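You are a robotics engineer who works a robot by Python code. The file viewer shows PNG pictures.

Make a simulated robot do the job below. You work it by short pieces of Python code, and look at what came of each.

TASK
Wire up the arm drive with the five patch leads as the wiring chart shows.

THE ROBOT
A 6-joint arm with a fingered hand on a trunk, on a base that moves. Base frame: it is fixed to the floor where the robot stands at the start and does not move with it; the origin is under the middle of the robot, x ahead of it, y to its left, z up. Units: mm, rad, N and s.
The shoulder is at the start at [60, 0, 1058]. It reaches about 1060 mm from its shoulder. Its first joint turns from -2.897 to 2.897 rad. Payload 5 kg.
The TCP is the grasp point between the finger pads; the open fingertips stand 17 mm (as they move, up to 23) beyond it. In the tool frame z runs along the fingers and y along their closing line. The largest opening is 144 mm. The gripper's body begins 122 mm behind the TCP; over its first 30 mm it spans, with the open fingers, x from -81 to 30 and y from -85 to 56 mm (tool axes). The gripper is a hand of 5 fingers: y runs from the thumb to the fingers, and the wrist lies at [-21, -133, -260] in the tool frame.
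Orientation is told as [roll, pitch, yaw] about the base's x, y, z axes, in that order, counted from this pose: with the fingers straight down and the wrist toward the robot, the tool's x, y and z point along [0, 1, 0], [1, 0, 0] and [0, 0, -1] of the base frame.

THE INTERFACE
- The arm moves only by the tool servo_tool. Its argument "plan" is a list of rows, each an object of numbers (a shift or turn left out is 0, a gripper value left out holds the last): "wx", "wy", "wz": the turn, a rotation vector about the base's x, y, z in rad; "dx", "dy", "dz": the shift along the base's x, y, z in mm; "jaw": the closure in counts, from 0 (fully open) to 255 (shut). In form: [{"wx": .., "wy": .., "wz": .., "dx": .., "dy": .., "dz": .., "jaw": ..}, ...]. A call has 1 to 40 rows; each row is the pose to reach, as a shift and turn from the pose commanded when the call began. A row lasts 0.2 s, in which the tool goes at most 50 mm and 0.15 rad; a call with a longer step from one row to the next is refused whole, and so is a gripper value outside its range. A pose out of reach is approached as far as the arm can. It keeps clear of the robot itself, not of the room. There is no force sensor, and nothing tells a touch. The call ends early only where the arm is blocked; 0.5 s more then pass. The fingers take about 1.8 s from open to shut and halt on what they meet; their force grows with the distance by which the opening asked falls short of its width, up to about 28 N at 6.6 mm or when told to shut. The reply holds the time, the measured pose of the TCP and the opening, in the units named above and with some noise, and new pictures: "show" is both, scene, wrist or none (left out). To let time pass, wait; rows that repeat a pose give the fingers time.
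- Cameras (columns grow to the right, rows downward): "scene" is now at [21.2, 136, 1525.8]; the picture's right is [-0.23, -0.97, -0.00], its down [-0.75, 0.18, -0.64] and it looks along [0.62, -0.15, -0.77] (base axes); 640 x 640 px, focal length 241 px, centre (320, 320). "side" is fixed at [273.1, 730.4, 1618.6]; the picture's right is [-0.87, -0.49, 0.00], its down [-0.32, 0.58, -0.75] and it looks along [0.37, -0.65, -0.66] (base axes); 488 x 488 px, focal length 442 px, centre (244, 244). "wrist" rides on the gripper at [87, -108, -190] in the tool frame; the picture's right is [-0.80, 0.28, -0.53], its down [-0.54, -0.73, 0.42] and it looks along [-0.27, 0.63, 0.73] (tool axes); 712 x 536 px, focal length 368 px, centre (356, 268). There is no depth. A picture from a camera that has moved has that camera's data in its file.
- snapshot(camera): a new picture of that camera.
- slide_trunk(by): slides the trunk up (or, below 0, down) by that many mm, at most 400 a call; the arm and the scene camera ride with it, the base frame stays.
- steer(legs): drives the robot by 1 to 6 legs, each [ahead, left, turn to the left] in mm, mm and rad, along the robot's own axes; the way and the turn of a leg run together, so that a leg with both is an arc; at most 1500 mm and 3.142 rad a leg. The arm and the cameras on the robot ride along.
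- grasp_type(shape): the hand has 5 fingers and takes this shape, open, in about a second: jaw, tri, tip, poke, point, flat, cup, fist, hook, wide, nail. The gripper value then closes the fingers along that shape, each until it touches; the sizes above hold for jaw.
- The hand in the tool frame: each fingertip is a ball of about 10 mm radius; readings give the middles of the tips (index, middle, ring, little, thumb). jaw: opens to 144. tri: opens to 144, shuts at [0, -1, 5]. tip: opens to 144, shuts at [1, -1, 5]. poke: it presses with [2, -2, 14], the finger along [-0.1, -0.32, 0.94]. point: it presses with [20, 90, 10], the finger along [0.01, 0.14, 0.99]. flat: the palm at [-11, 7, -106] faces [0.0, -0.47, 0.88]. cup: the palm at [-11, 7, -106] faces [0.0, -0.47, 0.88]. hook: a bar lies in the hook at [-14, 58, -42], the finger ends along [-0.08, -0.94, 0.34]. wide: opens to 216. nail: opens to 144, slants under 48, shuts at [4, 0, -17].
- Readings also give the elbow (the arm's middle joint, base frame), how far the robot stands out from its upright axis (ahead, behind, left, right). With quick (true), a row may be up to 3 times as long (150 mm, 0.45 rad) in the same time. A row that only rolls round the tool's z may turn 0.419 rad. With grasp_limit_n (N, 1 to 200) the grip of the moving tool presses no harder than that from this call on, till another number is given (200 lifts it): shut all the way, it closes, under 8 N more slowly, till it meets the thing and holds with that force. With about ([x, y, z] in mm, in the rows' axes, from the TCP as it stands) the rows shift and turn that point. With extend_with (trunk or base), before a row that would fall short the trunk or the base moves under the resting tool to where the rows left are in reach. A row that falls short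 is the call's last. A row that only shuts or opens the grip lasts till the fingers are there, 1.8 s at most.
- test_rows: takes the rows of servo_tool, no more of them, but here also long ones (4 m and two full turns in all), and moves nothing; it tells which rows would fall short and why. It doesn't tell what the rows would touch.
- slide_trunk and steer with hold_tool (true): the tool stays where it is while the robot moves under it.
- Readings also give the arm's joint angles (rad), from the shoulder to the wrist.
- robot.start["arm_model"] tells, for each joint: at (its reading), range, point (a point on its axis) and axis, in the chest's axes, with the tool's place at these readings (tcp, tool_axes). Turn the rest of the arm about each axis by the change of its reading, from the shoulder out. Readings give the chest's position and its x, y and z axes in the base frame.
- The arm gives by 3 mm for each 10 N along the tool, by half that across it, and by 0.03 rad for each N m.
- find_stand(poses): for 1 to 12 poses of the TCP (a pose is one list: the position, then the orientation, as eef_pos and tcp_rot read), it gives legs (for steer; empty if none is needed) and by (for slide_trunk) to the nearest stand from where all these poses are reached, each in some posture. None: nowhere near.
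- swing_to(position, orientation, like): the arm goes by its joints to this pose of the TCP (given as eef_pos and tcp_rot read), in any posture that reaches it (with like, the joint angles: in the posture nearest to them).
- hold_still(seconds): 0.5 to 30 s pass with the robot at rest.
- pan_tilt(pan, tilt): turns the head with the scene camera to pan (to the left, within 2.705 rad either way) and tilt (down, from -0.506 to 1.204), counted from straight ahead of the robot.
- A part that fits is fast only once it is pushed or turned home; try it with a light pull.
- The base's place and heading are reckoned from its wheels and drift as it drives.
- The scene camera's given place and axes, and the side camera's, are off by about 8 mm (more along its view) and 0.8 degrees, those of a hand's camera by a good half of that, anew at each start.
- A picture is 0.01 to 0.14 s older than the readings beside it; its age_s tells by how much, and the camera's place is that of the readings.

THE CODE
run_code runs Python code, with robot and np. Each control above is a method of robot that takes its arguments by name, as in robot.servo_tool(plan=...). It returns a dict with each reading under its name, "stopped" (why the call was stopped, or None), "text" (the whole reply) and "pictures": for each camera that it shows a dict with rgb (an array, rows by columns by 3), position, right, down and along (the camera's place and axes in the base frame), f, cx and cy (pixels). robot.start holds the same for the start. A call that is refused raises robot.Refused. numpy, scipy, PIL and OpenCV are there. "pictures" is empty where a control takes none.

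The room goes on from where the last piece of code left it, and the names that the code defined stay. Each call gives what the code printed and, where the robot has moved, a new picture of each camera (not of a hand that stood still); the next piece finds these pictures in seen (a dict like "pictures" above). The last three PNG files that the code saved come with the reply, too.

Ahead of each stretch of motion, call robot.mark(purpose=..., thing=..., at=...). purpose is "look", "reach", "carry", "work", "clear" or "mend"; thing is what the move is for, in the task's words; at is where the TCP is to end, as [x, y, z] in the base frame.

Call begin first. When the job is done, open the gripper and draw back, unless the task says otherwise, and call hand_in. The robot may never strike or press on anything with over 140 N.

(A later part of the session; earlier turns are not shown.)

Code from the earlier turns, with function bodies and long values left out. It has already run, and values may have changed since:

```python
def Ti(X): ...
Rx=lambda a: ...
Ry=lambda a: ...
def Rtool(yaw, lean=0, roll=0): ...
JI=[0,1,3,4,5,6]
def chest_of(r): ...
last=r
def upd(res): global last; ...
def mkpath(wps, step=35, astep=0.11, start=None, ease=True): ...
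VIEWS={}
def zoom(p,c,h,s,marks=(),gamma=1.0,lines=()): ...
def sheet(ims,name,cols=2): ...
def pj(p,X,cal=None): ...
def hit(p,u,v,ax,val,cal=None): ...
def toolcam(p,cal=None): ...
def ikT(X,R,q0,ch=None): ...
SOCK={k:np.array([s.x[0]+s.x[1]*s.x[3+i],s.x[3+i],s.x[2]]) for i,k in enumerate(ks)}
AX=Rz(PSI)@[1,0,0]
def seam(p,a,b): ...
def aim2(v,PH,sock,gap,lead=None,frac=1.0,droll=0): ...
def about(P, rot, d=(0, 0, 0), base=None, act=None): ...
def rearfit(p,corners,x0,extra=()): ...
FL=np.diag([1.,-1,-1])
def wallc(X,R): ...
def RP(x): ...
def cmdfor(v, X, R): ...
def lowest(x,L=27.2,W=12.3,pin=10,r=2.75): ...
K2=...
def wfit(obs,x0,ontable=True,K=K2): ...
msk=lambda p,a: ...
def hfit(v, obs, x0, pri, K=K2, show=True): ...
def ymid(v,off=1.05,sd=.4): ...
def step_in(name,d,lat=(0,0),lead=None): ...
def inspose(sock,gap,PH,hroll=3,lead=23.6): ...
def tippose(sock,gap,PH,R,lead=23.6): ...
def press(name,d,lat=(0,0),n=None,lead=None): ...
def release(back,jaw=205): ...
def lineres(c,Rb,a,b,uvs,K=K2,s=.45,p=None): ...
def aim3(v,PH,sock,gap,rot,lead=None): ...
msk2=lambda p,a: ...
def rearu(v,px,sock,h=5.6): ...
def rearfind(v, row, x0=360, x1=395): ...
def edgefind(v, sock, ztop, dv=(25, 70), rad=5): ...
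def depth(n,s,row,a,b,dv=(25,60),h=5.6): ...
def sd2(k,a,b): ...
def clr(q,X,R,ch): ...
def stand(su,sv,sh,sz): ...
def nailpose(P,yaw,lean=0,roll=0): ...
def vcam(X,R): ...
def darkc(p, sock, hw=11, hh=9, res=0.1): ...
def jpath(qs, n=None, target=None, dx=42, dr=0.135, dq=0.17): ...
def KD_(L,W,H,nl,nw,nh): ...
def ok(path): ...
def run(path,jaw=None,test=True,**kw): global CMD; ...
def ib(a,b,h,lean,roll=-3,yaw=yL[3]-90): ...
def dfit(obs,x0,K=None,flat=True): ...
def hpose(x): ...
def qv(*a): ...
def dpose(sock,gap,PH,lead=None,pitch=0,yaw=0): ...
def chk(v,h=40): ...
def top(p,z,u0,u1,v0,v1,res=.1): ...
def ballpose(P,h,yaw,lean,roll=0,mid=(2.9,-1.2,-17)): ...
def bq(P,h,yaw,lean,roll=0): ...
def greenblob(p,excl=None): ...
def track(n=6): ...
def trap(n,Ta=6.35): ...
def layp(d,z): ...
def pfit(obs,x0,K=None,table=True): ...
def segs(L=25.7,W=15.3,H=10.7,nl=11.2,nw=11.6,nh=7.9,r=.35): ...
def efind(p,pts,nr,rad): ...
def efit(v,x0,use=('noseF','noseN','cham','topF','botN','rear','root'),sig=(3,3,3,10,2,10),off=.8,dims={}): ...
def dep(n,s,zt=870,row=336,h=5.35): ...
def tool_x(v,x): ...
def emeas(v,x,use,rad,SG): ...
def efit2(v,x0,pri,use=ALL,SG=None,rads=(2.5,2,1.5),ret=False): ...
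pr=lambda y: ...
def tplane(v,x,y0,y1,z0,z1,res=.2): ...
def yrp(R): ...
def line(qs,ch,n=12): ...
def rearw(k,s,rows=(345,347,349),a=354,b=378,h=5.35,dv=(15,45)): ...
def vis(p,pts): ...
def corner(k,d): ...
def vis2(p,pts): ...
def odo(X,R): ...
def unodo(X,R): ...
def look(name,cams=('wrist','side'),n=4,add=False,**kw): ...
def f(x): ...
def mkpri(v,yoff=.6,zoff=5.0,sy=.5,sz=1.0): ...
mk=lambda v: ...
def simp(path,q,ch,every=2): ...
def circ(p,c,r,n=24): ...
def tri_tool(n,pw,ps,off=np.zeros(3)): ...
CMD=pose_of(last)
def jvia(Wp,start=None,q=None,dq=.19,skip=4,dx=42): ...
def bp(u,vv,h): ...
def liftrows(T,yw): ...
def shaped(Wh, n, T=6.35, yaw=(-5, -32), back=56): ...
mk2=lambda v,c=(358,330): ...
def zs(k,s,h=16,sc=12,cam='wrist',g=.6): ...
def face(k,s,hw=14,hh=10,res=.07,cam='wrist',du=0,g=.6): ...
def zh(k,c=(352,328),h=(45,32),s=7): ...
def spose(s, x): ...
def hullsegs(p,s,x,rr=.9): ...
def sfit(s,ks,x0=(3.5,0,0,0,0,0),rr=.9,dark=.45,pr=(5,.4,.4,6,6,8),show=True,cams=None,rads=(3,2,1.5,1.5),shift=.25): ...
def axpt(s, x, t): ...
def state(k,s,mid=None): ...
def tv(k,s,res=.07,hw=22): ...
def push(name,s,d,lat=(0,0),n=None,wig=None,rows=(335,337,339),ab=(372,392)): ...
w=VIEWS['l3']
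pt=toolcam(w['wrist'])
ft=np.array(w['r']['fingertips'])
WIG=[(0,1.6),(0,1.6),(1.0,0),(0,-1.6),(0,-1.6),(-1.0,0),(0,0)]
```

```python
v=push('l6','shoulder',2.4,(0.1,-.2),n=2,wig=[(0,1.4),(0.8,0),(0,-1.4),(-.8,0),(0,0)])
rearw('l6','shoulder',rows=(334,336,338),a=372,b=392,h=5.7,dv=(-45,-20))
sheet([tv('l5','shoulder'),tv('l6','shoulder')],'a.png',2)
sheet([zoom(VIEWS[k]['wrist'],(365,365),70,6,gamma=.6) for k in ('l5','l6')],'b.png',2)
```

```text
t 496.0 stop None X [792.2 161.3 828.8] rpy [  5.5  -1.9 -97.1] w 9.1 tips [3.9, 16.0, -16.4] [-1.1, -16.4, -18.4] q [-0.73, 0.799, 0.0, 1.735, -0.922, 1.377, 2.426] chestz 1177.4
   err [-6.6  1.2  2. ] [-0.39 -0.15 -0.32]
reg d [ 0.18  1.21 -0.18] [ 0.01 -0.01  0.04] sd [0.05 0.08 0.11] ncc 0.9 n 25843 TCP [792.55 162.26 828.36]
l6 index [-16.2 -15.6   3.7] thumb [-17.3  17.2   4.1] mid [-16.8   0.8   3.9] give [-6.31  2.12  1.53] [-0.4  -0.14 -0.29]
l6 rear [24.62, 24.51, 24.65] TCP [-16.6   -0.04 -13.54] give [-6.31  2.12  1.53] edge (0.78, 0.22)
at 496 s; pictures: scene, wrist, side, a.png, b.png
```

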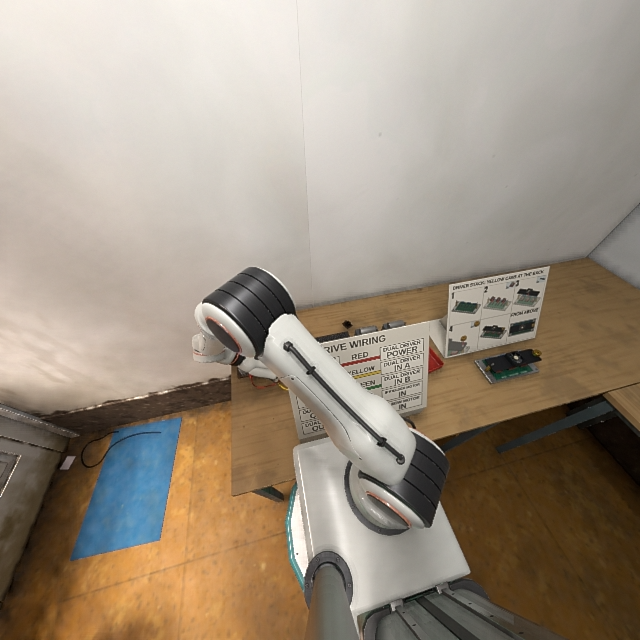

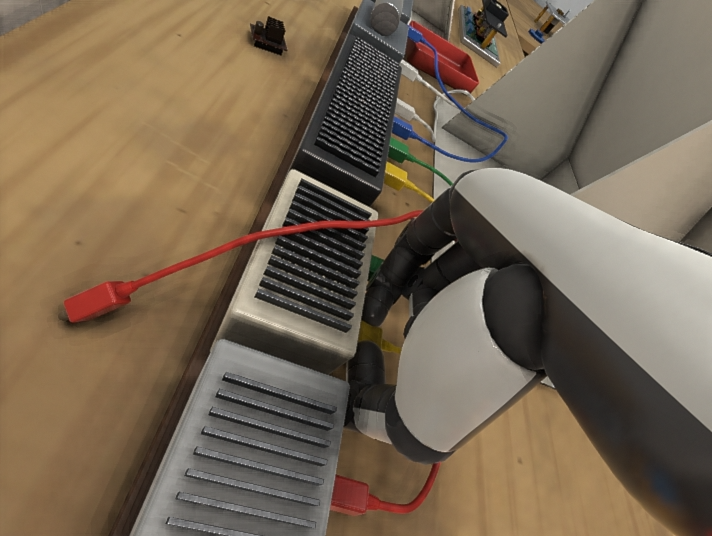

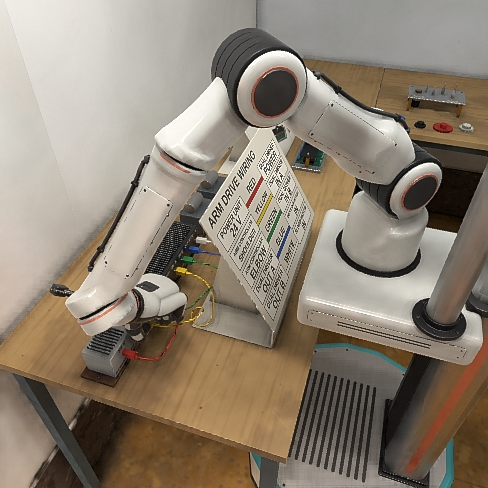

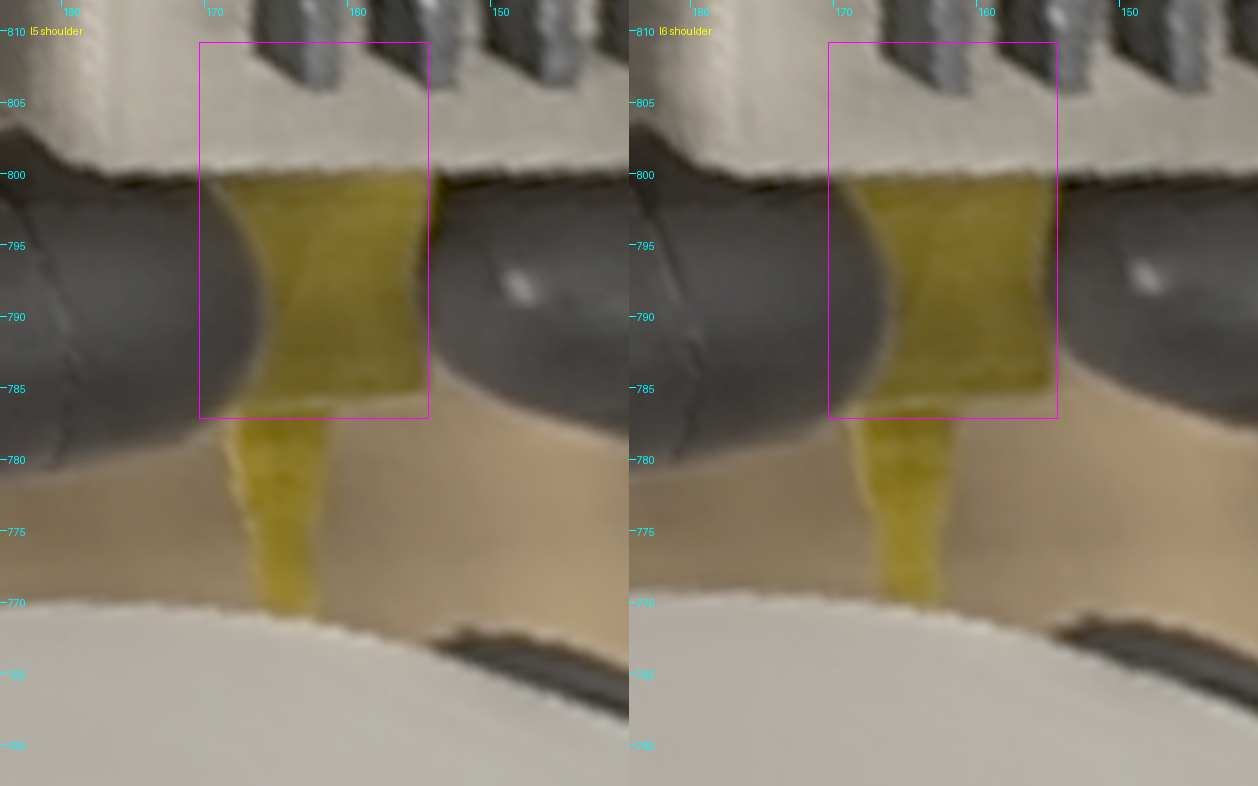

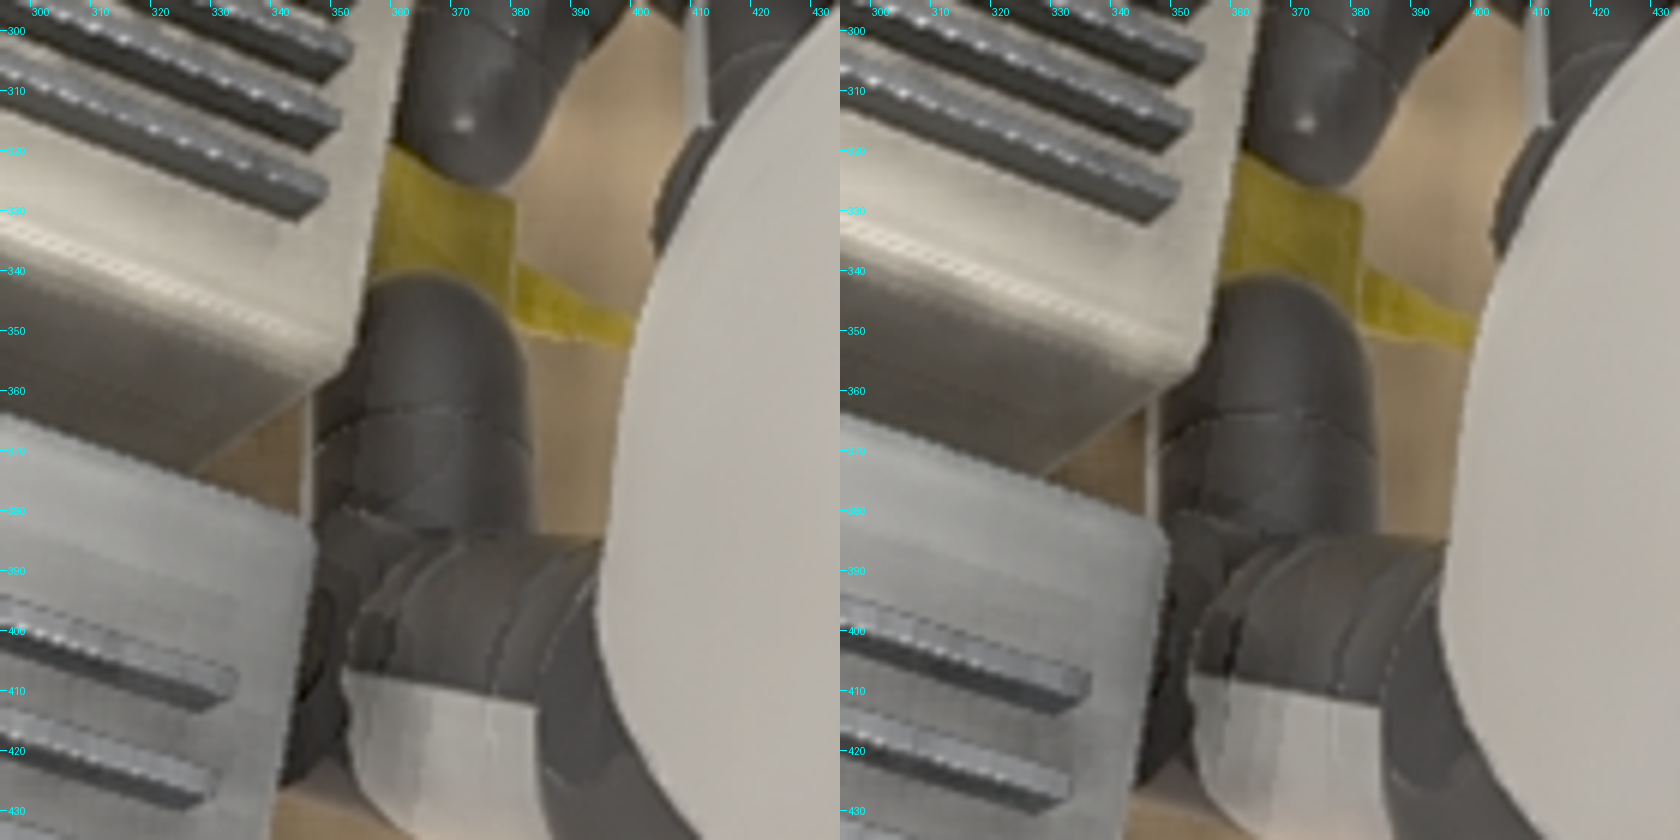

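```python
v=push('l7','shoulder',-9.4,(0,0),n=4)
rearw('l7','shoulder',rows=(334,336,338),a=368,b=388,h=5.7,dv=(-45,-20))
sheet([tv('l6','shoulder'),tv('l7','shoulder')],'a.png',2)
sheet([zoom(VIEWS[k]['wrist'],c,42,11,gamma=.7) for k,c in (('k17',(170,190)),('l1',(90,300)),('l7',(95,300)),('k9',(140,320)))],'b.png',2)
```

```text
t 497.1 stop None X [791.  160.9 829.8] rpy [  5.5  -1.6 -96.9] w 9.1 tips [5.5, 15.7, -16.3] [1.6, -16.1, -18.1] q [-0.735, 0.791, 0.0, 1.749, -0.92, 1.367, 2.431] chestz 1176.9
   err [1.6 0.9 3. ] [-0.11 -0.19 -0.09]
reg d [ 0.27  1.77 -0.18] [-0.07 -0.02 -0.05] sd [0.05 0.08 0.11] ncc 0.91 n 25772 TCP [791.57 162.59 828.68]
l7 index [-15.5 -15.3   4. ] thumb [-15.7  16.8   4.5] mid [-15.6   0.8   4.2] give [2.11 2.54 1.86] [-0.23 -0.15 -0.06]
l7 rear [24.63, 24.95, 24.96] TCP [-17.58   0.29 -13.22] give [2.11 2.54 1.86] edge (0.69, 0.16)
at 497 s; pictures: scene, wrist, side, a.png, b.png
```

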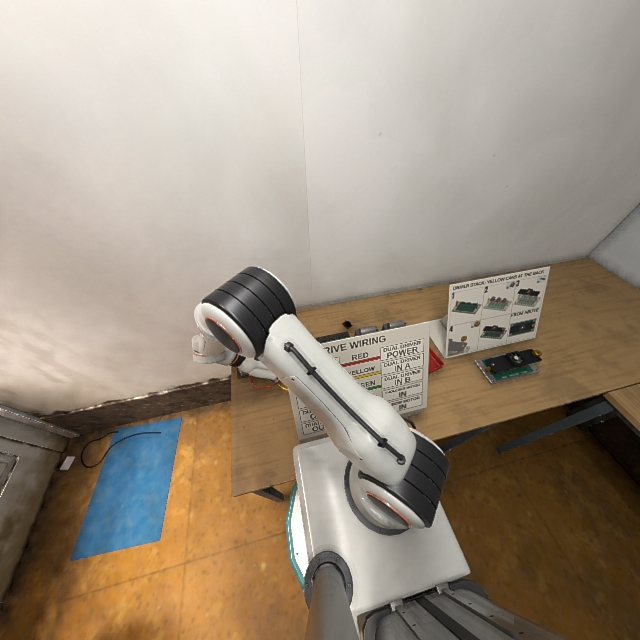

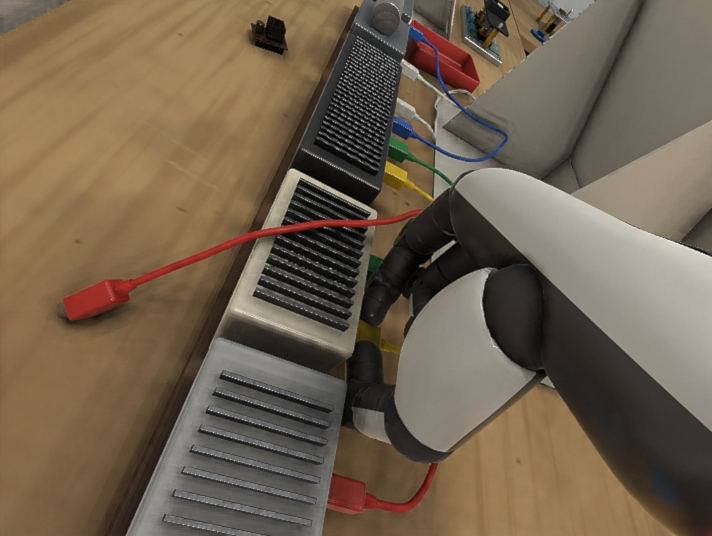

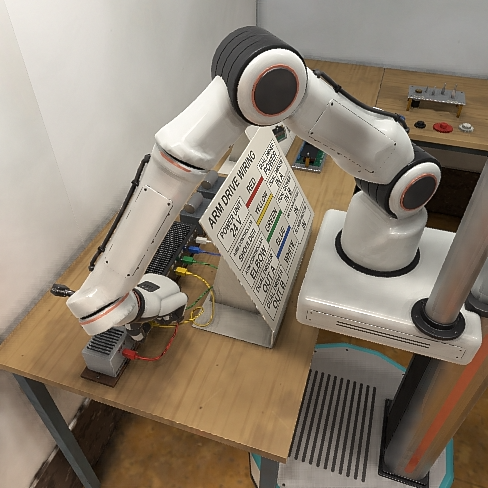

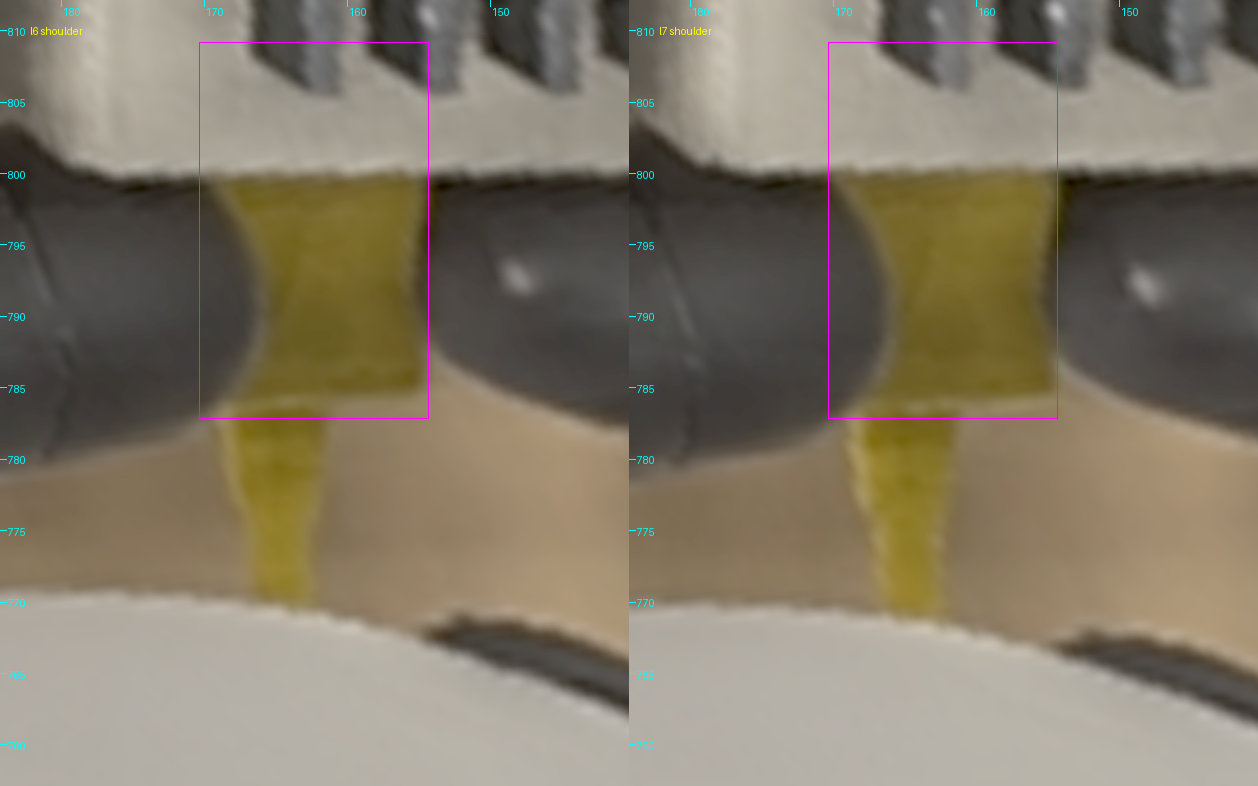

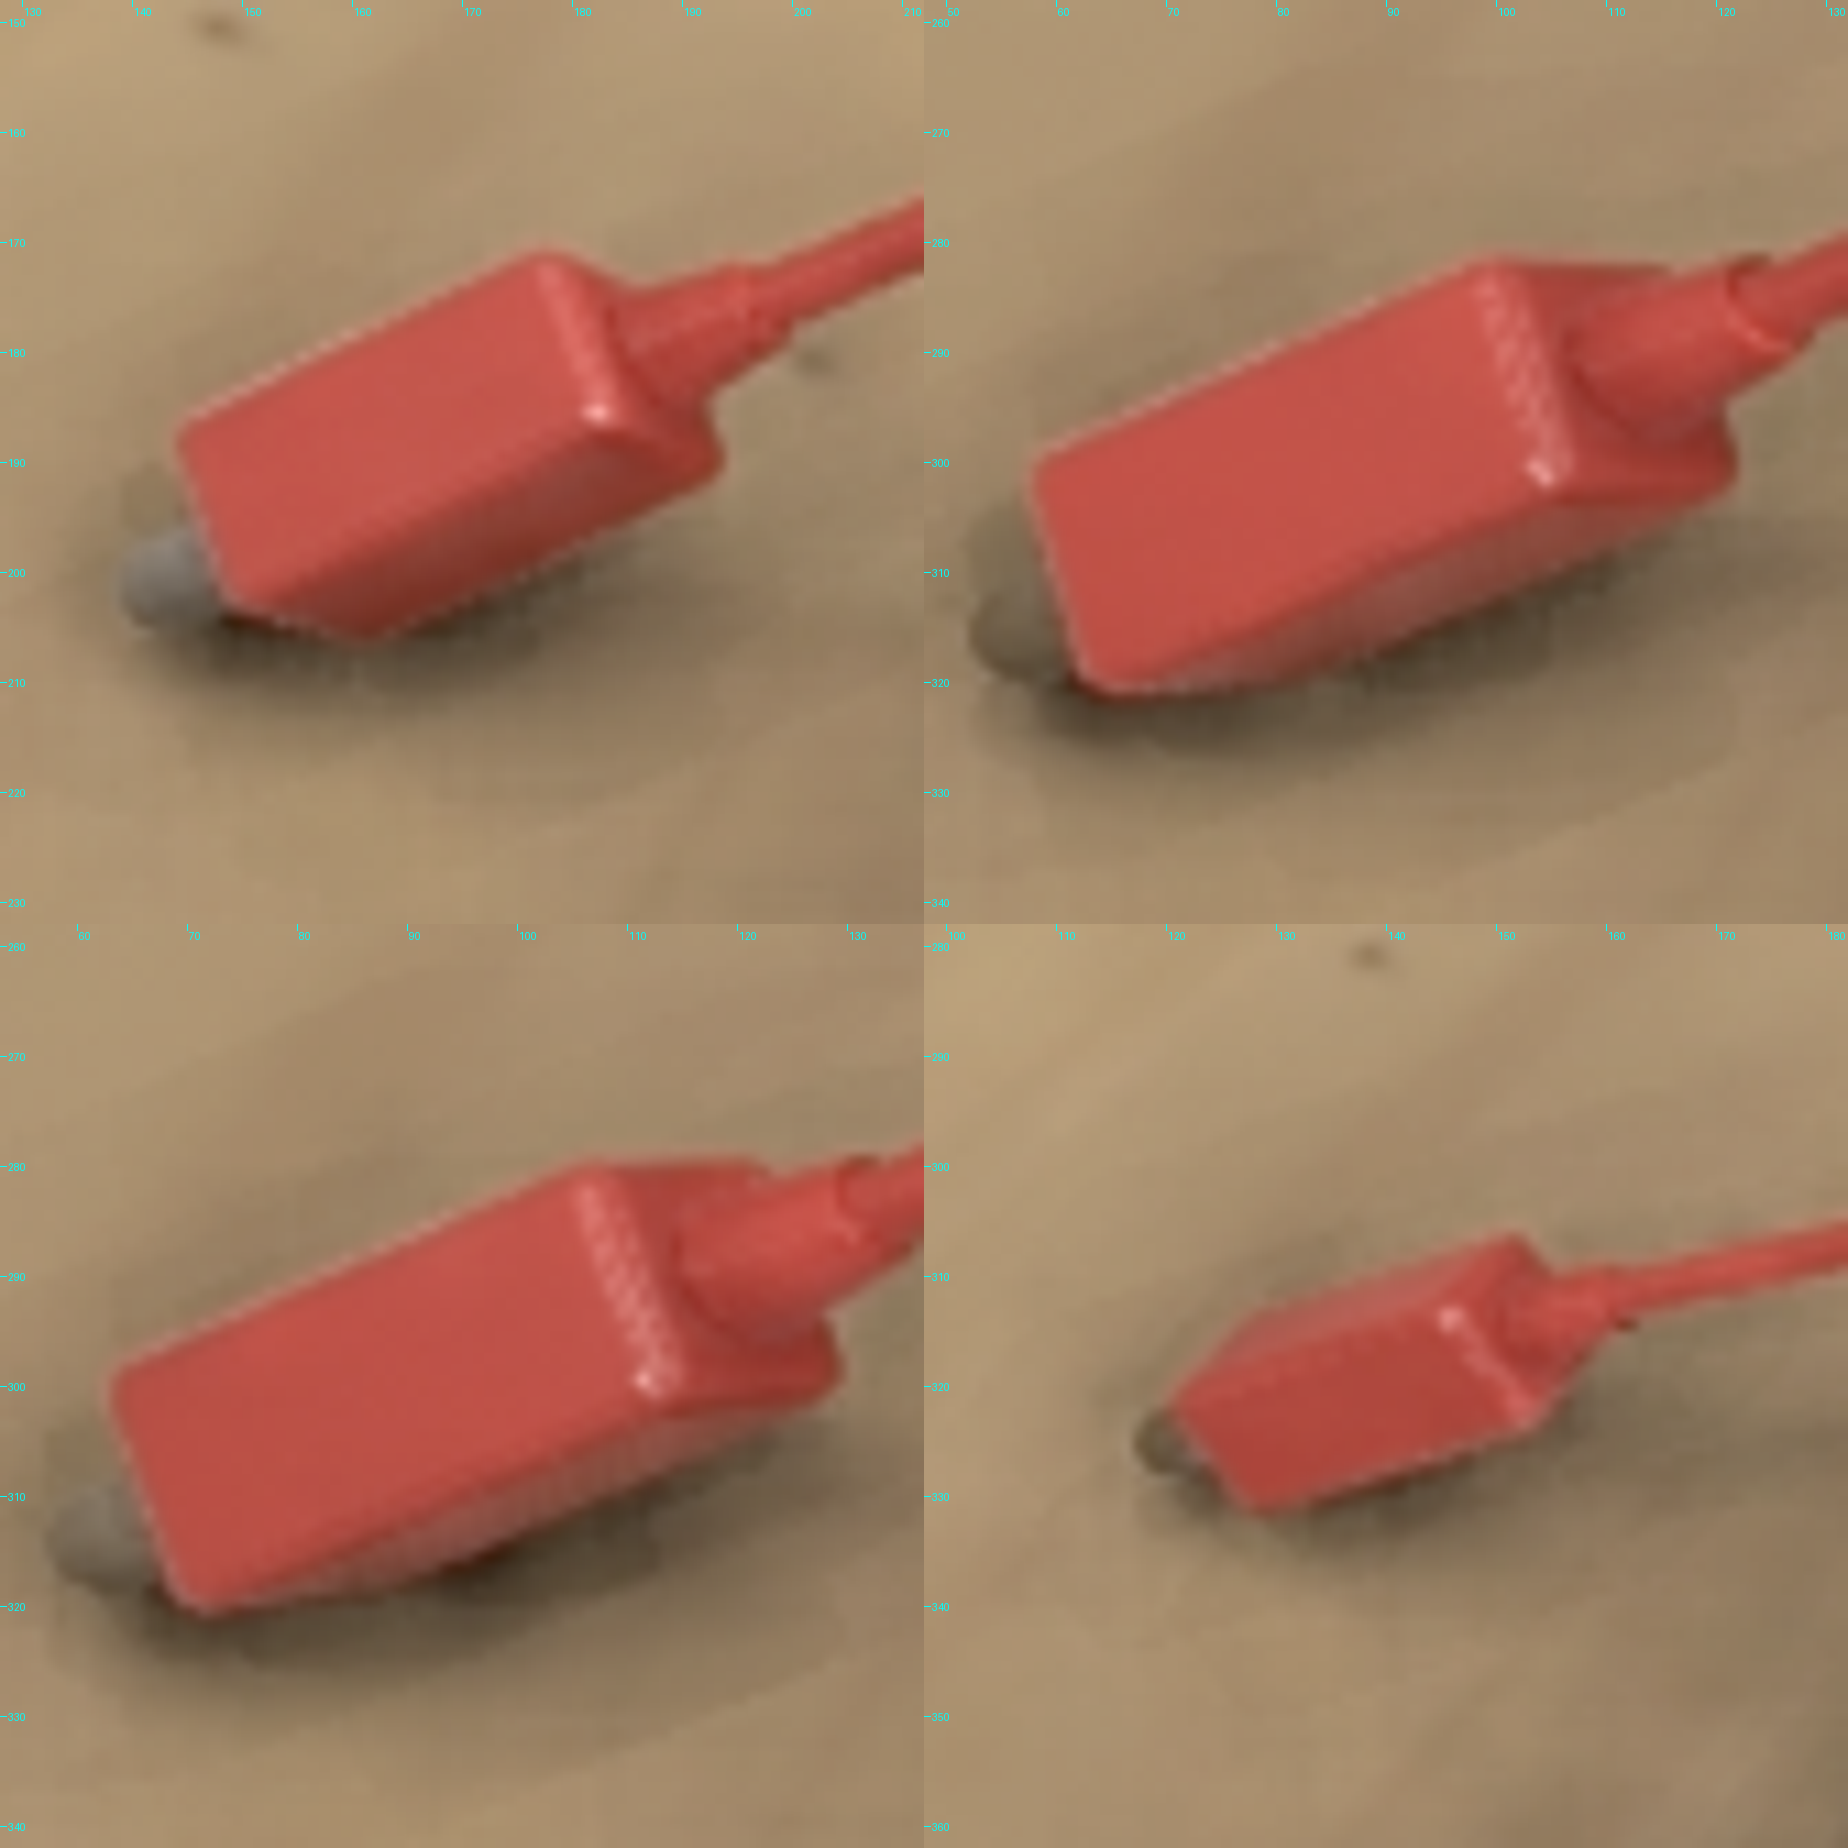

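```python
O=[]
for k,d in (('k17',dict(TFF=(144.4,187.5),TFN=(148.8,202.0),TRF=(177.6,171.4),TRN=(182.3,185.6),BRN=(193.3,190.3),BFN=(161.3,206.0),tip=(143,201))),
            ('l1',dict(TFF=(58.1,300.4),TFN=(62.9,320),TRF=(99.2,282.4),TRN=(104.3,301),BRN=(121.4,301.8),tip=(56.8,315.5))),
            ('l7',dict(TFF=(63.4,299.6),TFN=(70,319.7),TRF=(106.2,280.5),TRN=(112,299.9),BRN=(129,300.4),tip=(62,314)))):
    O+=[(VIEWS[k]['wrist'],a,np.array(b,float),1.0 if a=='tip' else .6) for a,b in d.items()]
x2=wfit(O,[940,190,815,45,-30,0])
for k in ('k17','l1','l7'): wfit([o for o in O if o[0] is VIEWS[k]['wrist']],x2)
```

```text
[937.09 186.67 818.22  31.39 -44.26 -14.49] [-0.9 -1.4  0.2  1.2 -0.1 -2.2  1.1  1.1  1.5  1.1  0.5  0.9 -0.   0.6
 -1.2  0.1 -0.2  1.6 -0.3 -0.7  0.8  2.8  1.5  1.4  1.1  0.3 -0.7 -2.1
 -2.1 -0.5 -1.1 -3.2 -0.4 -0.2  0.8 -0.8  1.6  0.4 -1.1] low 799.7811987328084
[937.07 186.94 818.62  30.53 -44.91 -14.61] [-1.  -1.7 -0.2  0.9 -0.5 -2.4  0.2  1.1  1.2  1.1  0.5  0.7  0.   0.4
 -0.3] low 800.0098389500982
[937.16 186.55 818.5   32.   -44.45 -12.65] [-1.  -0.7 -0.6  0.8 -0.4 -2.1  0.3  1.2  1.3  0.7  1.2  0.1 -0.3] low 800.0133055477781
[936.8  186.98 818.39  30.98 -44.06 -16.15] [-0.7 -1.  -1.4  0.7 -0.7 -1.7  0.7  1.5  1.5 -0.   1.6  0.7 -0.3] low 799.9976461513087
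at 497 s; pictures: none, as the robot has not moved
```

```python
MIDT=np.array([1.2,-.9,4.6])
Rb=RP(x2);Rk=Rb@FL@Ry(1.0)      # hand matched to the plug, leaning 1 degree back
Pk=x2[:3]-Rb[:,0]*5.0;Xk=Pk-Rk@MIDT
print(Xk,yrp(Rk))
ch=chest_of(last);q=np.array(last['joint angles'])
X=CMD[0]
Xh=Xk-Rk[:,2]*62
W=[(X+[-3,0,22],CMD[1]),(X+[5,8,75],Rtool(-90,-2,-1)),(np.array([890,195,925.]),Rtool(-72,-25,-7)),(Xh,Rk)]
path=mkpath(W,step=35,start=CMD);q1=simp(path,q,ch,1);print(clr(q1,Xh,Rk,ch));ok(path)
q2,e=ikT(Xk,Rk,q1,ch);print(q2.round(2),e,clr(q2,Xk,Rk,ch))
for s in ('elbow','power','inA','inB','outA','outB','m1','m2'):
    for lean in (-4,0,4):
        R=Rtool(-91,lean,-2);Xs=SOCK[s]-AX*19-R@MIDT;qq,e=ikT(Xs,R,q,ch);c=clr(qq,Xs,R,ch);print(s,lean,qq[JI].round(2),round(e),c['chart1'],c['chart2'])
```

```text
[935.88 186.26 825.94] [-44. -10. -48.]
0 [786. 160. 847.] [  5.  -2. -97.] [-0.74  0.74  1.78 -0.92  1.39  2.41] 0 (283, 168, 165, 254) (649, 762, 690, 757)
1 [788. 162. 873.] [  2.  -1. -94.] [-0.73  0.69  1.77 -0.92  1.45  2.28] 0 (290, 178, 158, 255) (649, 763, 690, 761)
2 [793. 167. 899.] [ -1.  -1. -91.] [-0.71  0.66  1.74 -0.93  1.52  2.13] 0 (293, 192, 156, 265) (649, 763, 693, 770)
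3 [802. 172. 908.] [ -5.  -2. -87.] [-0.71  0.69  1.66 -0.96  1.6   1.97] 0 (288, 203, 167, 285) (649, 764, 699, 786)
4 [820. 177. 915.] [-10.  -4. -83.] [-0.69  0.76  1.53 -1.02  1.72  1.78] 0 (277, 214, 188, 315) (649, 764, 708, 806)
5 [845. 183. 921.] [-15.  -5. -78.] [-0.68  0.85  1.37 -1.11  1.86  1.56] 0 (258, 220, 216, 350) (649, 762, 718, 829)
6 [872. 190. 924.] [-21.  -6. -73.] [-0.67  0.97  1.17 -1.22  2.01  1.32] 0 (229, 217, 249, 386) (649, 760, 731, 853)
7 [894. 196. 925.] [-26.  -7. -68.] [-0.66  1.09  0.96 -1.36  2.17  1.06] 0 (193, 203, 279, 416) (649, 760, 746, 876)
8 [913. 203. 919.] [-31.  -8. -63.] [-0.67  1.24  0.73 -1.53  2.33  0.81] 0 (150, 186, 307, 442) (648, 761, 762, 899)
9 [929. 208. 907.] [-35.  -9. -59.] [-0.68  1.45  0.38 -1.8   2.57  0.45] 0 (91, 165, 332, 465) (645, 758, 778, 918)
10 [942. 213. 895.] [-38. -10. -55.] [-0.69  1.57  0.21 -1.89  2.61  0.3 ] 10 (75, 155, 354, 484) (643, 757, 791, 934)
11 [953. 217. 882.] [-41. -10. -51.] [-0.7   1.59  0.21 -1.84  2.51  0.33] 19 (76, 156, 373, 501) (644, 759, 803, 947)
12 [963. 221. 870.] [-44. -10. -48.] [-0.7   1.61  0.21 -1.81  2.43  0.35] 28 (77, 156, 390, 516) (644, 762, 814, 959)
max dq [0.02 0.22 0.   0.35 0.26 0.24 0.36]
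{'chart1': (77, 156, 390, 516), 'chart2': (644, 762, 814, 959), 'wall': (177, 85)}
test: would fall short: row 11, 12, 13 (row 11: the arm is stretched; short by 15.0 mm and 0.07 rad; no clear posture reaches the last pose from here; it does with the base 71.0 mm ahead and 71.0 to the left and the trunk moved by -150.0; it does with the tool turned by [0.401, -0.314, 0.087] rad about the base axes; with extend_with the robot looks for a place from which the rows are in reach)
[-0.68  1.68  0.    0.21 -1.83  2.46  0.36] 7.4586731132366815 {'chart1': (62, 149, 373, 494), 'chart2': (640, 748, 779, 924), 'wall': (175, 112)}
elbow -4 [-0.62  0.72  1.82 -0.93  1.37  2.16] 0 (279, 138, 153, 254) (649, 720, 634, 715)
elbow 0 [-0.64  0.69  1.87 -0.95  1.32  2.27] 0 (284, 133, 145, 241) (649, 724, 635, 714)
elbow 4 [-0.67  0.67  1.92 -0.98  1.27  2.39] 0 (289, 129, 136, 228) (649, 728, 635, 714)
power -4 [-0.5   0.65  1.95 -0.98  1.26  2.18] 0 (284, 99, 121, 232) (649, 664, 562, 643)
power 0 [-0.52  0.62  2.   -1.01  1.2   2.3 ] 0 (289, 88, 108, 217) (649, 667, 563, 642)
power 4 [-0.54  0.6   2.05 -1.05  1.16  2.42] 0 (292, 78, 96, 203) (649, 671, 563, 641)
inA -4 [-0.43  0.62  2.01 -1.02  1.2   2.19] 0 (286, 88, 110, 229) (649, 629, 522, 603)
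inA 0 [-0.45  0.59  2.07 -1.05  1.15  2.31] 0 (290, 74, 94, 214) (649, 632, 523, 602)
inA 4 [-0.46  0.57  2.12 -1.1   1.1   2.44] 0 (294, 59, 78, 200) (649, 636, 523, 601)
inB -4 [-0.35  0.59  2.06 -1.06  1.15  2.19] 0 (287, 88, 108, 229) (649, 592, 482, 563)
inB 0 [-0.36  0.57  2.12 -1.1   1.09  2.31] 0 (291, 73, 90, 215) (649, 595, 483, 562)
inB 4 [-0.38  0.55  2.17 -1.16  1.04  2.45] 0 (294, 57, 73, 200) (649, 598, 483, 561)
outA -4 [-0.26  0.58  2.1  -1.11  1.1   2.19] 0 (288, 89, 108, 230) (646, 554, 443, 524)
outA 0 [-0.28  0.55  2.15 -1.16  1.04  2.32] 0 (292, 74, 91, 215) (648, 557, 443, 523)
outA 4 [-0.29  0.53  2.21 -1.22  0.99  2.45] 0 (295, 58, 73, 200) (649, 560, 444, 522)
outB -4 [-0.18  0.56  2.13 -1.16  1.05  2.18] 0 (288, 90, 109, 230) (640, 515, 403, 484)
outB 0 [-0.18  0.54  2.18 -1.22  1.    2.32] 0 (292, 74, 91, 215) (643, 517, 403, 483)
outB 4 [-0.19  0.52  2.24 -1.29  0.95  2.46] 0 (295, 58, 74, 201) (645, 520, 404, 482)
m1 -4 [ 0.06  0.55  2.14 -1.3   0.95  2.15] 0 (289, 91, 110, 231) (620, 415, 303, 385)
m1 0 [ 0.06  0.53  2.2  -1.37  0.89  2.29] 0 (292, 76, 92, 216) (624, 419, 303, 383)
m1 4 [ 0.06  0.51  2.25 -1.46  0.84  2.45] 0 (295, 60, 75, 202) (627, 422, 304, 382)
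m2 -4 [ 0.32  0.59  2.07 -1.42  0.84  2.06] 0 (287, 91, 111, 232) (586, 297, 183, 267)
m2 0 [ 0.34  0.57  2.13 -1.5   0.78  2.21] 0 (291, 76, 93, 217) (592, 302, 184, 265)
m2 4 [ 0.35  0.55  2.18 -1.61  0.72  2.38] 0 (294, 60, 76, 203) (596, 307, 185, 263)
at 497 s; pictures: scene, wrist, side
```

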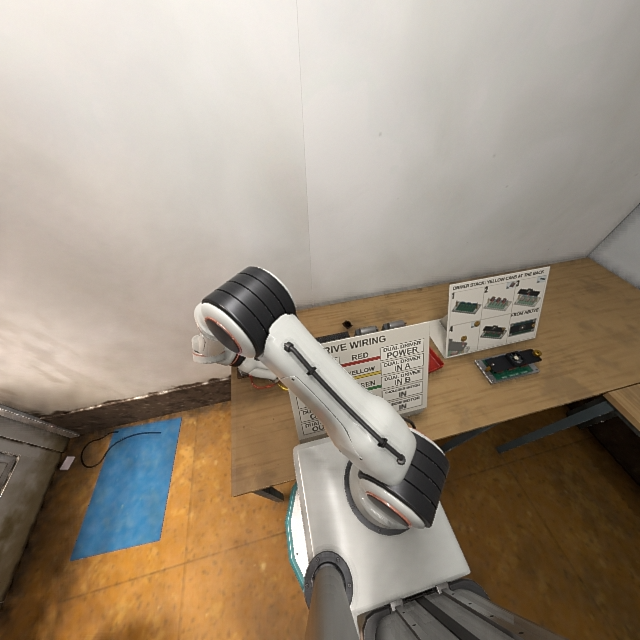

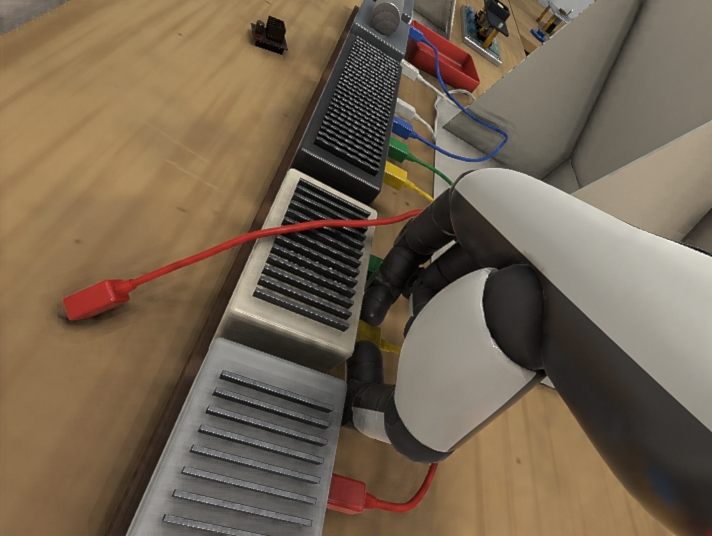

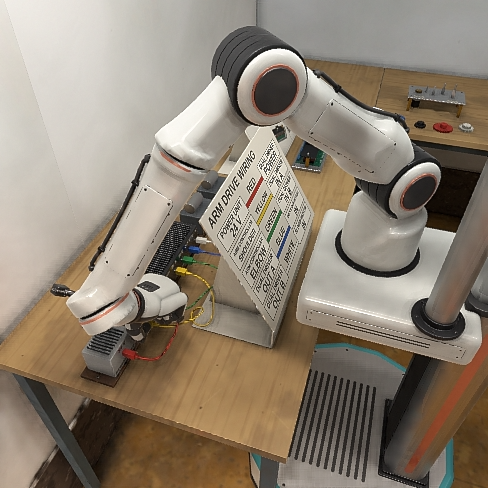

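```python
for rel in (4,6,8,10,12):
    for dr in (0,6):
        Rk=Rb@FL@Rx(dr)@Ry(rel);Xk=Pk-Rk@MIDT
        qq,e=ikT(Xk,Rk,qv(-.68,1.2,.9,-1.4,2.2,.9),ch);c=clr(qq,Xk,Rk,ch)
        out=[]
        for roll in (-3,-10):
            R=Rtool(-90,rel,roll);Xs=SOCK['power']-AX*32-R@MIDT;q3,e3=ikT(Xs,R,q,ch);c3=clr(q3,Xs,R,ch);out.append(c3['chart1'][1:3])
        print(rel,dr,yrp(Rk),qq[JI].round(2),round(e),c['chart1'][:2],c['wall'],out)
```

```text
4 0 [-41. -10. -48.] [-0.68  1.66  0.23 -1.79  2.43  0.42] 0 (63, 149) (174, 117) [(73, 88), (91, 108)]
4 6 [-41.  -6. -53.] [-0.65  1.66  0.21 -1.73  2.45  0.4 ] 4 (53, 141) (156, 98) [(73, 88), (91, 108)]
6 0 [-39. -10. -48.] [-0.68  1.51  0.51 -1.63  2.23  0.67] 0 (82, 153) (180, 120) [(69, 83), (89, 104)]
6 6 [-39.  -6. -53.] [-0.65  1.59  0.33 -1.64  2.36  0.52] 0 (61, 144) (157, 101) [(69, 83), (89, 104)]
8 0 [-37. -10. -48.] [-0.68  1.44  0.63 -1.56  2.13  0.79] 0 (97, 156) (187, 123) [(66, 78), (88, 100)]
8 6 [-37.  -6. -53.] [-0.65  1.48  0.53 -1.52  2.2   0.71] 0 (80, 149) (163, 104) [(66, 78), (88, 100)]
10 0 [-35. -10. -48.] [-0.69  1.38  0.73 -1.5   2.05  0.89] 0 (111, 158) (193, 127) [(64, 74), (87, 96)]
10 6 [-35.  -6. -53.] [-0.65  1.41  0.65 -1.45  2.1   0.83] 0 (97, 152) (170, 108) [(64, 74), (87, 96)]
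12 0 [-33. -10. -48.] [-0.69  1.34  0.81 -1.46  1.97  0.98] 0 (124, 160) (200, 131) [(63, 70), (87, 92)]
12 6 [-33.  -6. -53.] [-0.65  1.35  0.74 -1.4   2.01  0.92] 0 (113, 155) (176, 111) [(63, 70), (87, 92)]
at 497 s; pictures: none, as the robot has not moved
```

```python
Rk=Rb@FL@Ry(8);Xk=Pk-Rk@MIDT
app=Rk@np.array([-.62,0,-.785]);Xh=Xk+app*80;print(Xk,Xh,app)
robot.mark(purpose='clear',thing='yellow plug in SHOULDER',at=list(map(float,Ti(v['tp'][0]+[-3,0,25]))))
run((CMD,[(CMD[0]+AX*1.5+[0,.4,.8],CMD[1])]*2),jaw=[212,212])
X=CMD[0]
W=[(X+[-4,0,24],CMD[1]),(X+[6,8,76],Rtool(-90,-2,-1)),(np.array([870,188,918.]),Rtool(-70,-20,-6)),(Xh,Rk)]
path=mkpath(W,step=32,start=CMD);q1=simp(path,np.array(last['joint angles']),chest_of(last),2)
robot.mark(purpose='reach',thing='free plug of the red lead',at=list(map(float,Ti(Xk))))
run(path,jaw=212)
upd(robot.grasp_type(shape='tip'))
v=look('l8',('wrist','side'),n=4)
```

```text
[935.46 185.95 826.19] [924.78 195.63 904.91] [-0.13  0.12  0.98]
t 497.9 stop None X [790.6 161.2 828.9] rpy [  5.3  -1.7 -96.8] w 13.8 tips [4.7, 18.1, -16.5] [1.1, -19.4, -17.4] q [-0.735, 0.792, 0.0, 1.744, -0.918, 1.372, 2.426] chestz 1177.7
   err [-0.4  0.7  1.3] [-0.15 -0.01  0.02]
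0 [787. 160. 845.] [  5.  -2. -97.] [-0.73  0.75  1.77 -0.92  1.39  2.41] 0 (283, 168, 167, 255) (650, 762, 690, 758)
2 [793. 166. 894.] [  0.  -1. -92.] [-0.72  0.67  1.74 -0.93  1.5   2.17] 0 (294, 189, 156, 262) (650, 764, 693, 768)
4 [814. 175. 911.] [ -7.  -3. -84.] [-0.7   0.73  1.6  -1.    1.64  1.88] 0 (285, 208, 179, 301) (650, 765, 703, 799)
6 [854. 185. 917.] [-16.  -5. -73.] [-0.68  0.86  1.36 -1.14  1.82  1.52] 0 (257, 218, 224, 356) (650, 764, 721, 840)
8 [886. 191. 917.] [-25.  -8. -63.] [-0.68  1.02  1.12 -1.31  1.99  1.19] 0 (219, 210, 266, 399) (650, 767, 741, 876)
10 [909. 194. 912.] [-32. -10. -55.] [-0.69  1.15  0.92 -1.47  2.11  0.93] 0 (180, 194, 298, 427) (650, 770, 758, 901)
12 [925. 196. 905.] [-37. -10. -48.] [-0.7   1.26  0.77 -1.59  2.19  0.74] 0 (150, 182, 320, 444) (650, 771, 771, 916)
max dq [0.01 0.08 0.   0.13 0.1  0.09 0.18]
test: every row is in reach
t 501.4 stop None X [924.9 197.7 907.1] rpy [-37.4 -10.5 -48.2] w 25.1 tips [2.5, 22.3, -15.7] [3.4, -24.2, -17.9] q [-0.705, 1.264, 0.0, 0.766, -1.597, 2.208, 0.726] chestz 1177.7
   err [0.1 2.  2.2] [-0.27  0.06  0.1 ]
t 502.3 stop None X [925.  197.6 907. ] rpy [-37.4 -10.5 -48.2] w 131.2 tips [0.4, 79.5, 4.1] [0.6, -81.0, 2.4] q [-0.705, 1.264, 0.0, 0.766, -1.597, 2.206, 0.726] chestz 1177.7
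reg d [-0.5   0.61 -0.41] [-0.02 -0.01 -0.06] sd [0.09 0.12 0.14] ncc 0.88 n 24383 TCP [924.85 198.07 906.39]
at 505 s; pictures: scene, wrist, side
```

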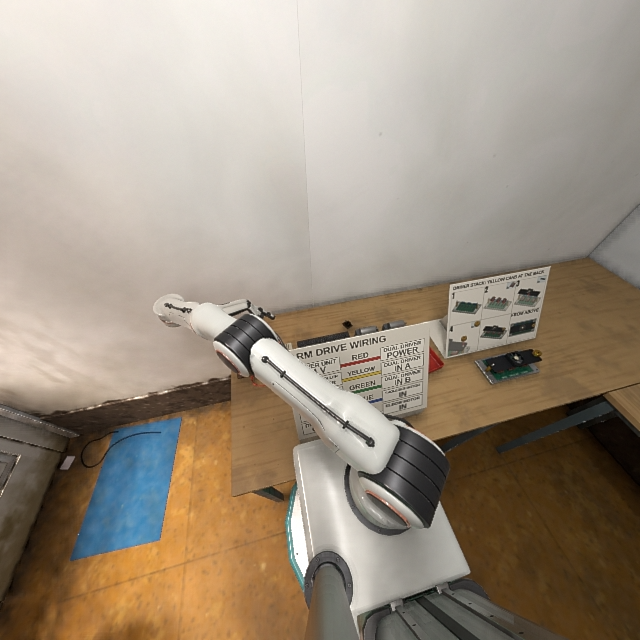

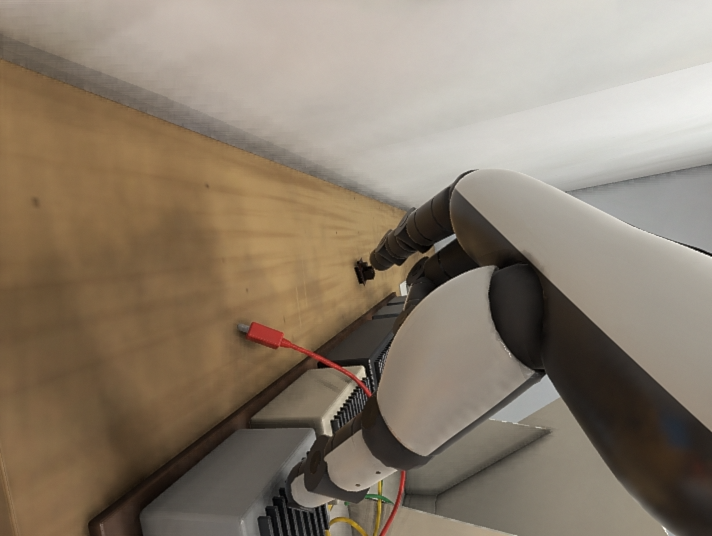

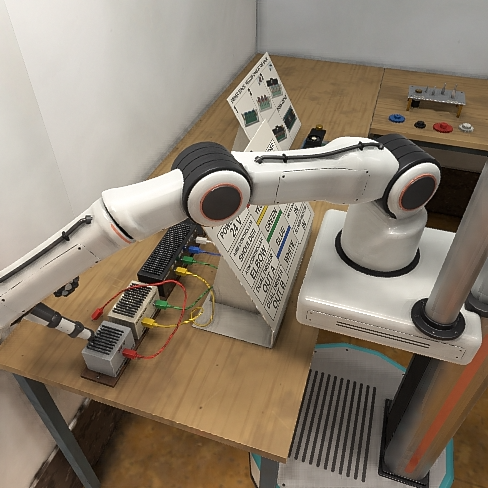

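```python
X,R=v['tp'];print('thumb',X+R@np.array(last['fingertips'][4]),'index',X+R@np.array(last['fingertips'][0]))
zoom(v['wrist'],(268,337),(42,30),16,gamma=.7,marks=[pj(v['wrist'],x2[:3]+Rb@np.array(K2[k])) for k in K2]).save('a.png')
```

```text
thumb [871.45 256.61 889.4 ] index [975.61 137.75 917.43]
at 505 s; pictures: a.png
```

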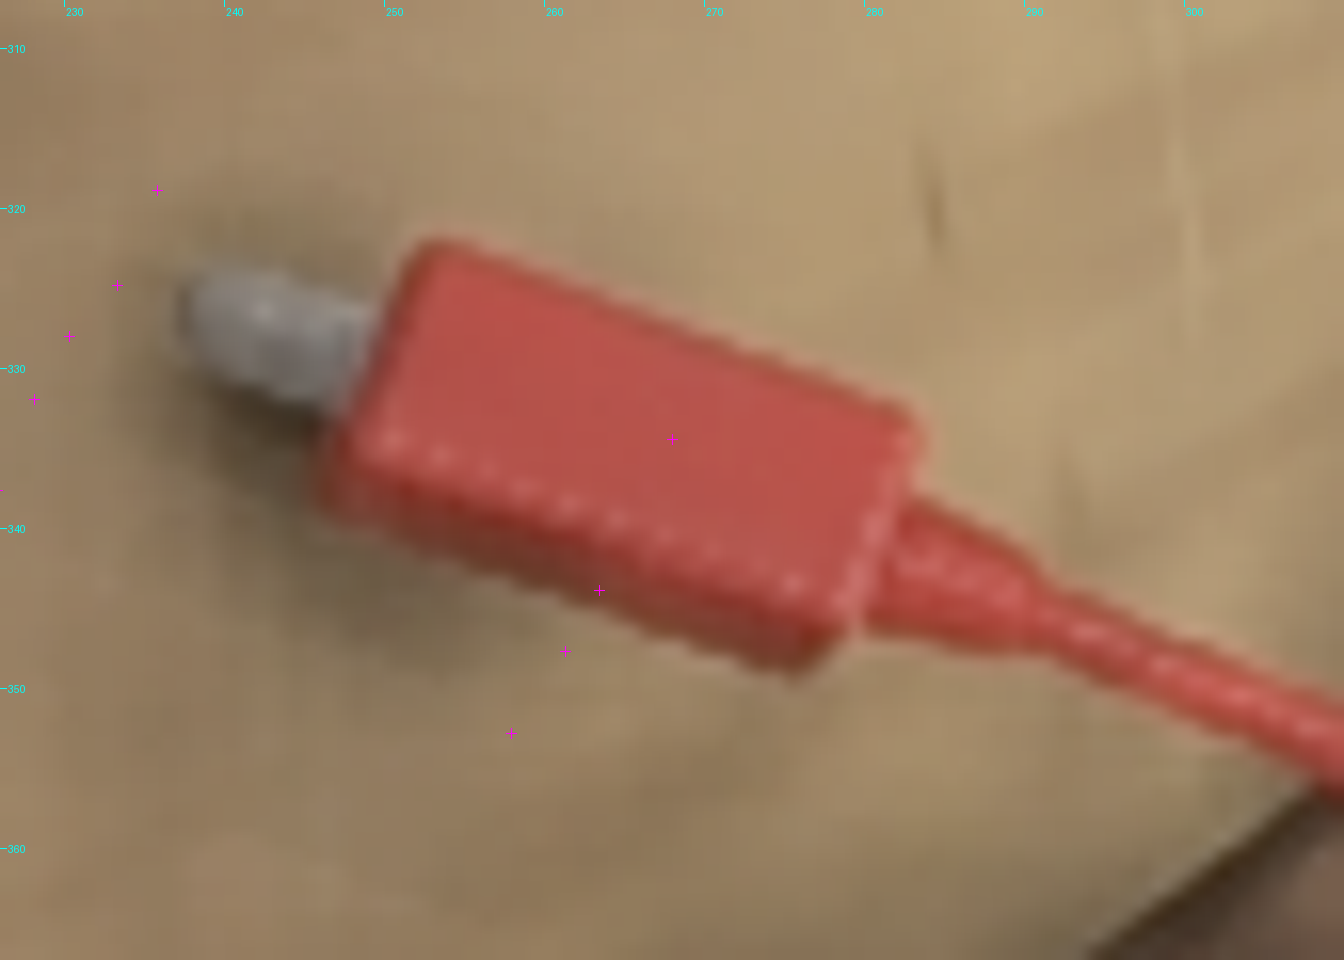

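```python
d=dict(TFF=(253.0,322.3),TFN=(248.5,334.6),TRF=(283.2,333.2),TRN=(279.0,345.5),BRN=(275.8,348.8),BFN=(246.0,338.5),tip=(240.3,327.0))
x2=wfit([(v['wrist'],a,np.array(b,float),.8 if a=='tip' else .5) for a,b in d.items()],x2)
Rb=RP(x2)
sheet([zoom(v['wrist'],(268,337),(42,30),10,gamma=.7,marks=[pj(v['wrist'],x2[:3]+Rb@np.array(K2[k])) for k in K2]),zoom(v['side'],(120,315),(70,50),6,gamma=.8,marks=[pj(v['side'],x2[:3])])],'a.png',2)
for rel in (2,4,6,8):
    Rk=Rb@FL@Ry(rel);Pk=x2[:3]-Rb[:,0]*5.0;Xk=Pk-Rk@MIDT
    qq,e=ikT(Xk,Rk,qv(-.68,1.2,.9,-1.4,2.2,.9),chest_of(last));c=clr(qq,Xk,Rk,chest_of(last));print(rel,Xk,yrp(Rk),qq[JI].round(2),round(e),c['chart1'][:2],c['wall'])
```

```text
[931.3  162.79 817.9   43.3  -42.45 -12.83] [ 0.6 -1.4 -0.6  1.   1.6 -1.   1.3  1.2 -0.   0.4 -1.6 -0.1 -1.  -0.5
 -0.5] low 799.9462015264052
2 [930.07 161.82 825.62] [-41.  -9. -38.] [-0.69  1.29  0.95 -1.51  1.88  0.91] 0 (138, 157) (219, 162)
4 [929.97 161.71 825.69] [-39.  -9. -38.] [-0.69  1.26  1.01 -1.48  1.82  0.98] 0 (149, 159) (224, 165)
6 [929.87 161.6  825.76] [-37.  -9. -38.] [-0.69  1.22  1.06 -1.45  1.77  1.04] 0 (159, 161) (230, 168)
8 [929.77 161.48 825.82] [-35.  -9. -38.] [-0.69  1.19  1.12 -1.43  1.71  1.1 ] 0 (168, 162) (235, 171)
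at 505 s; pictures: a.png
```

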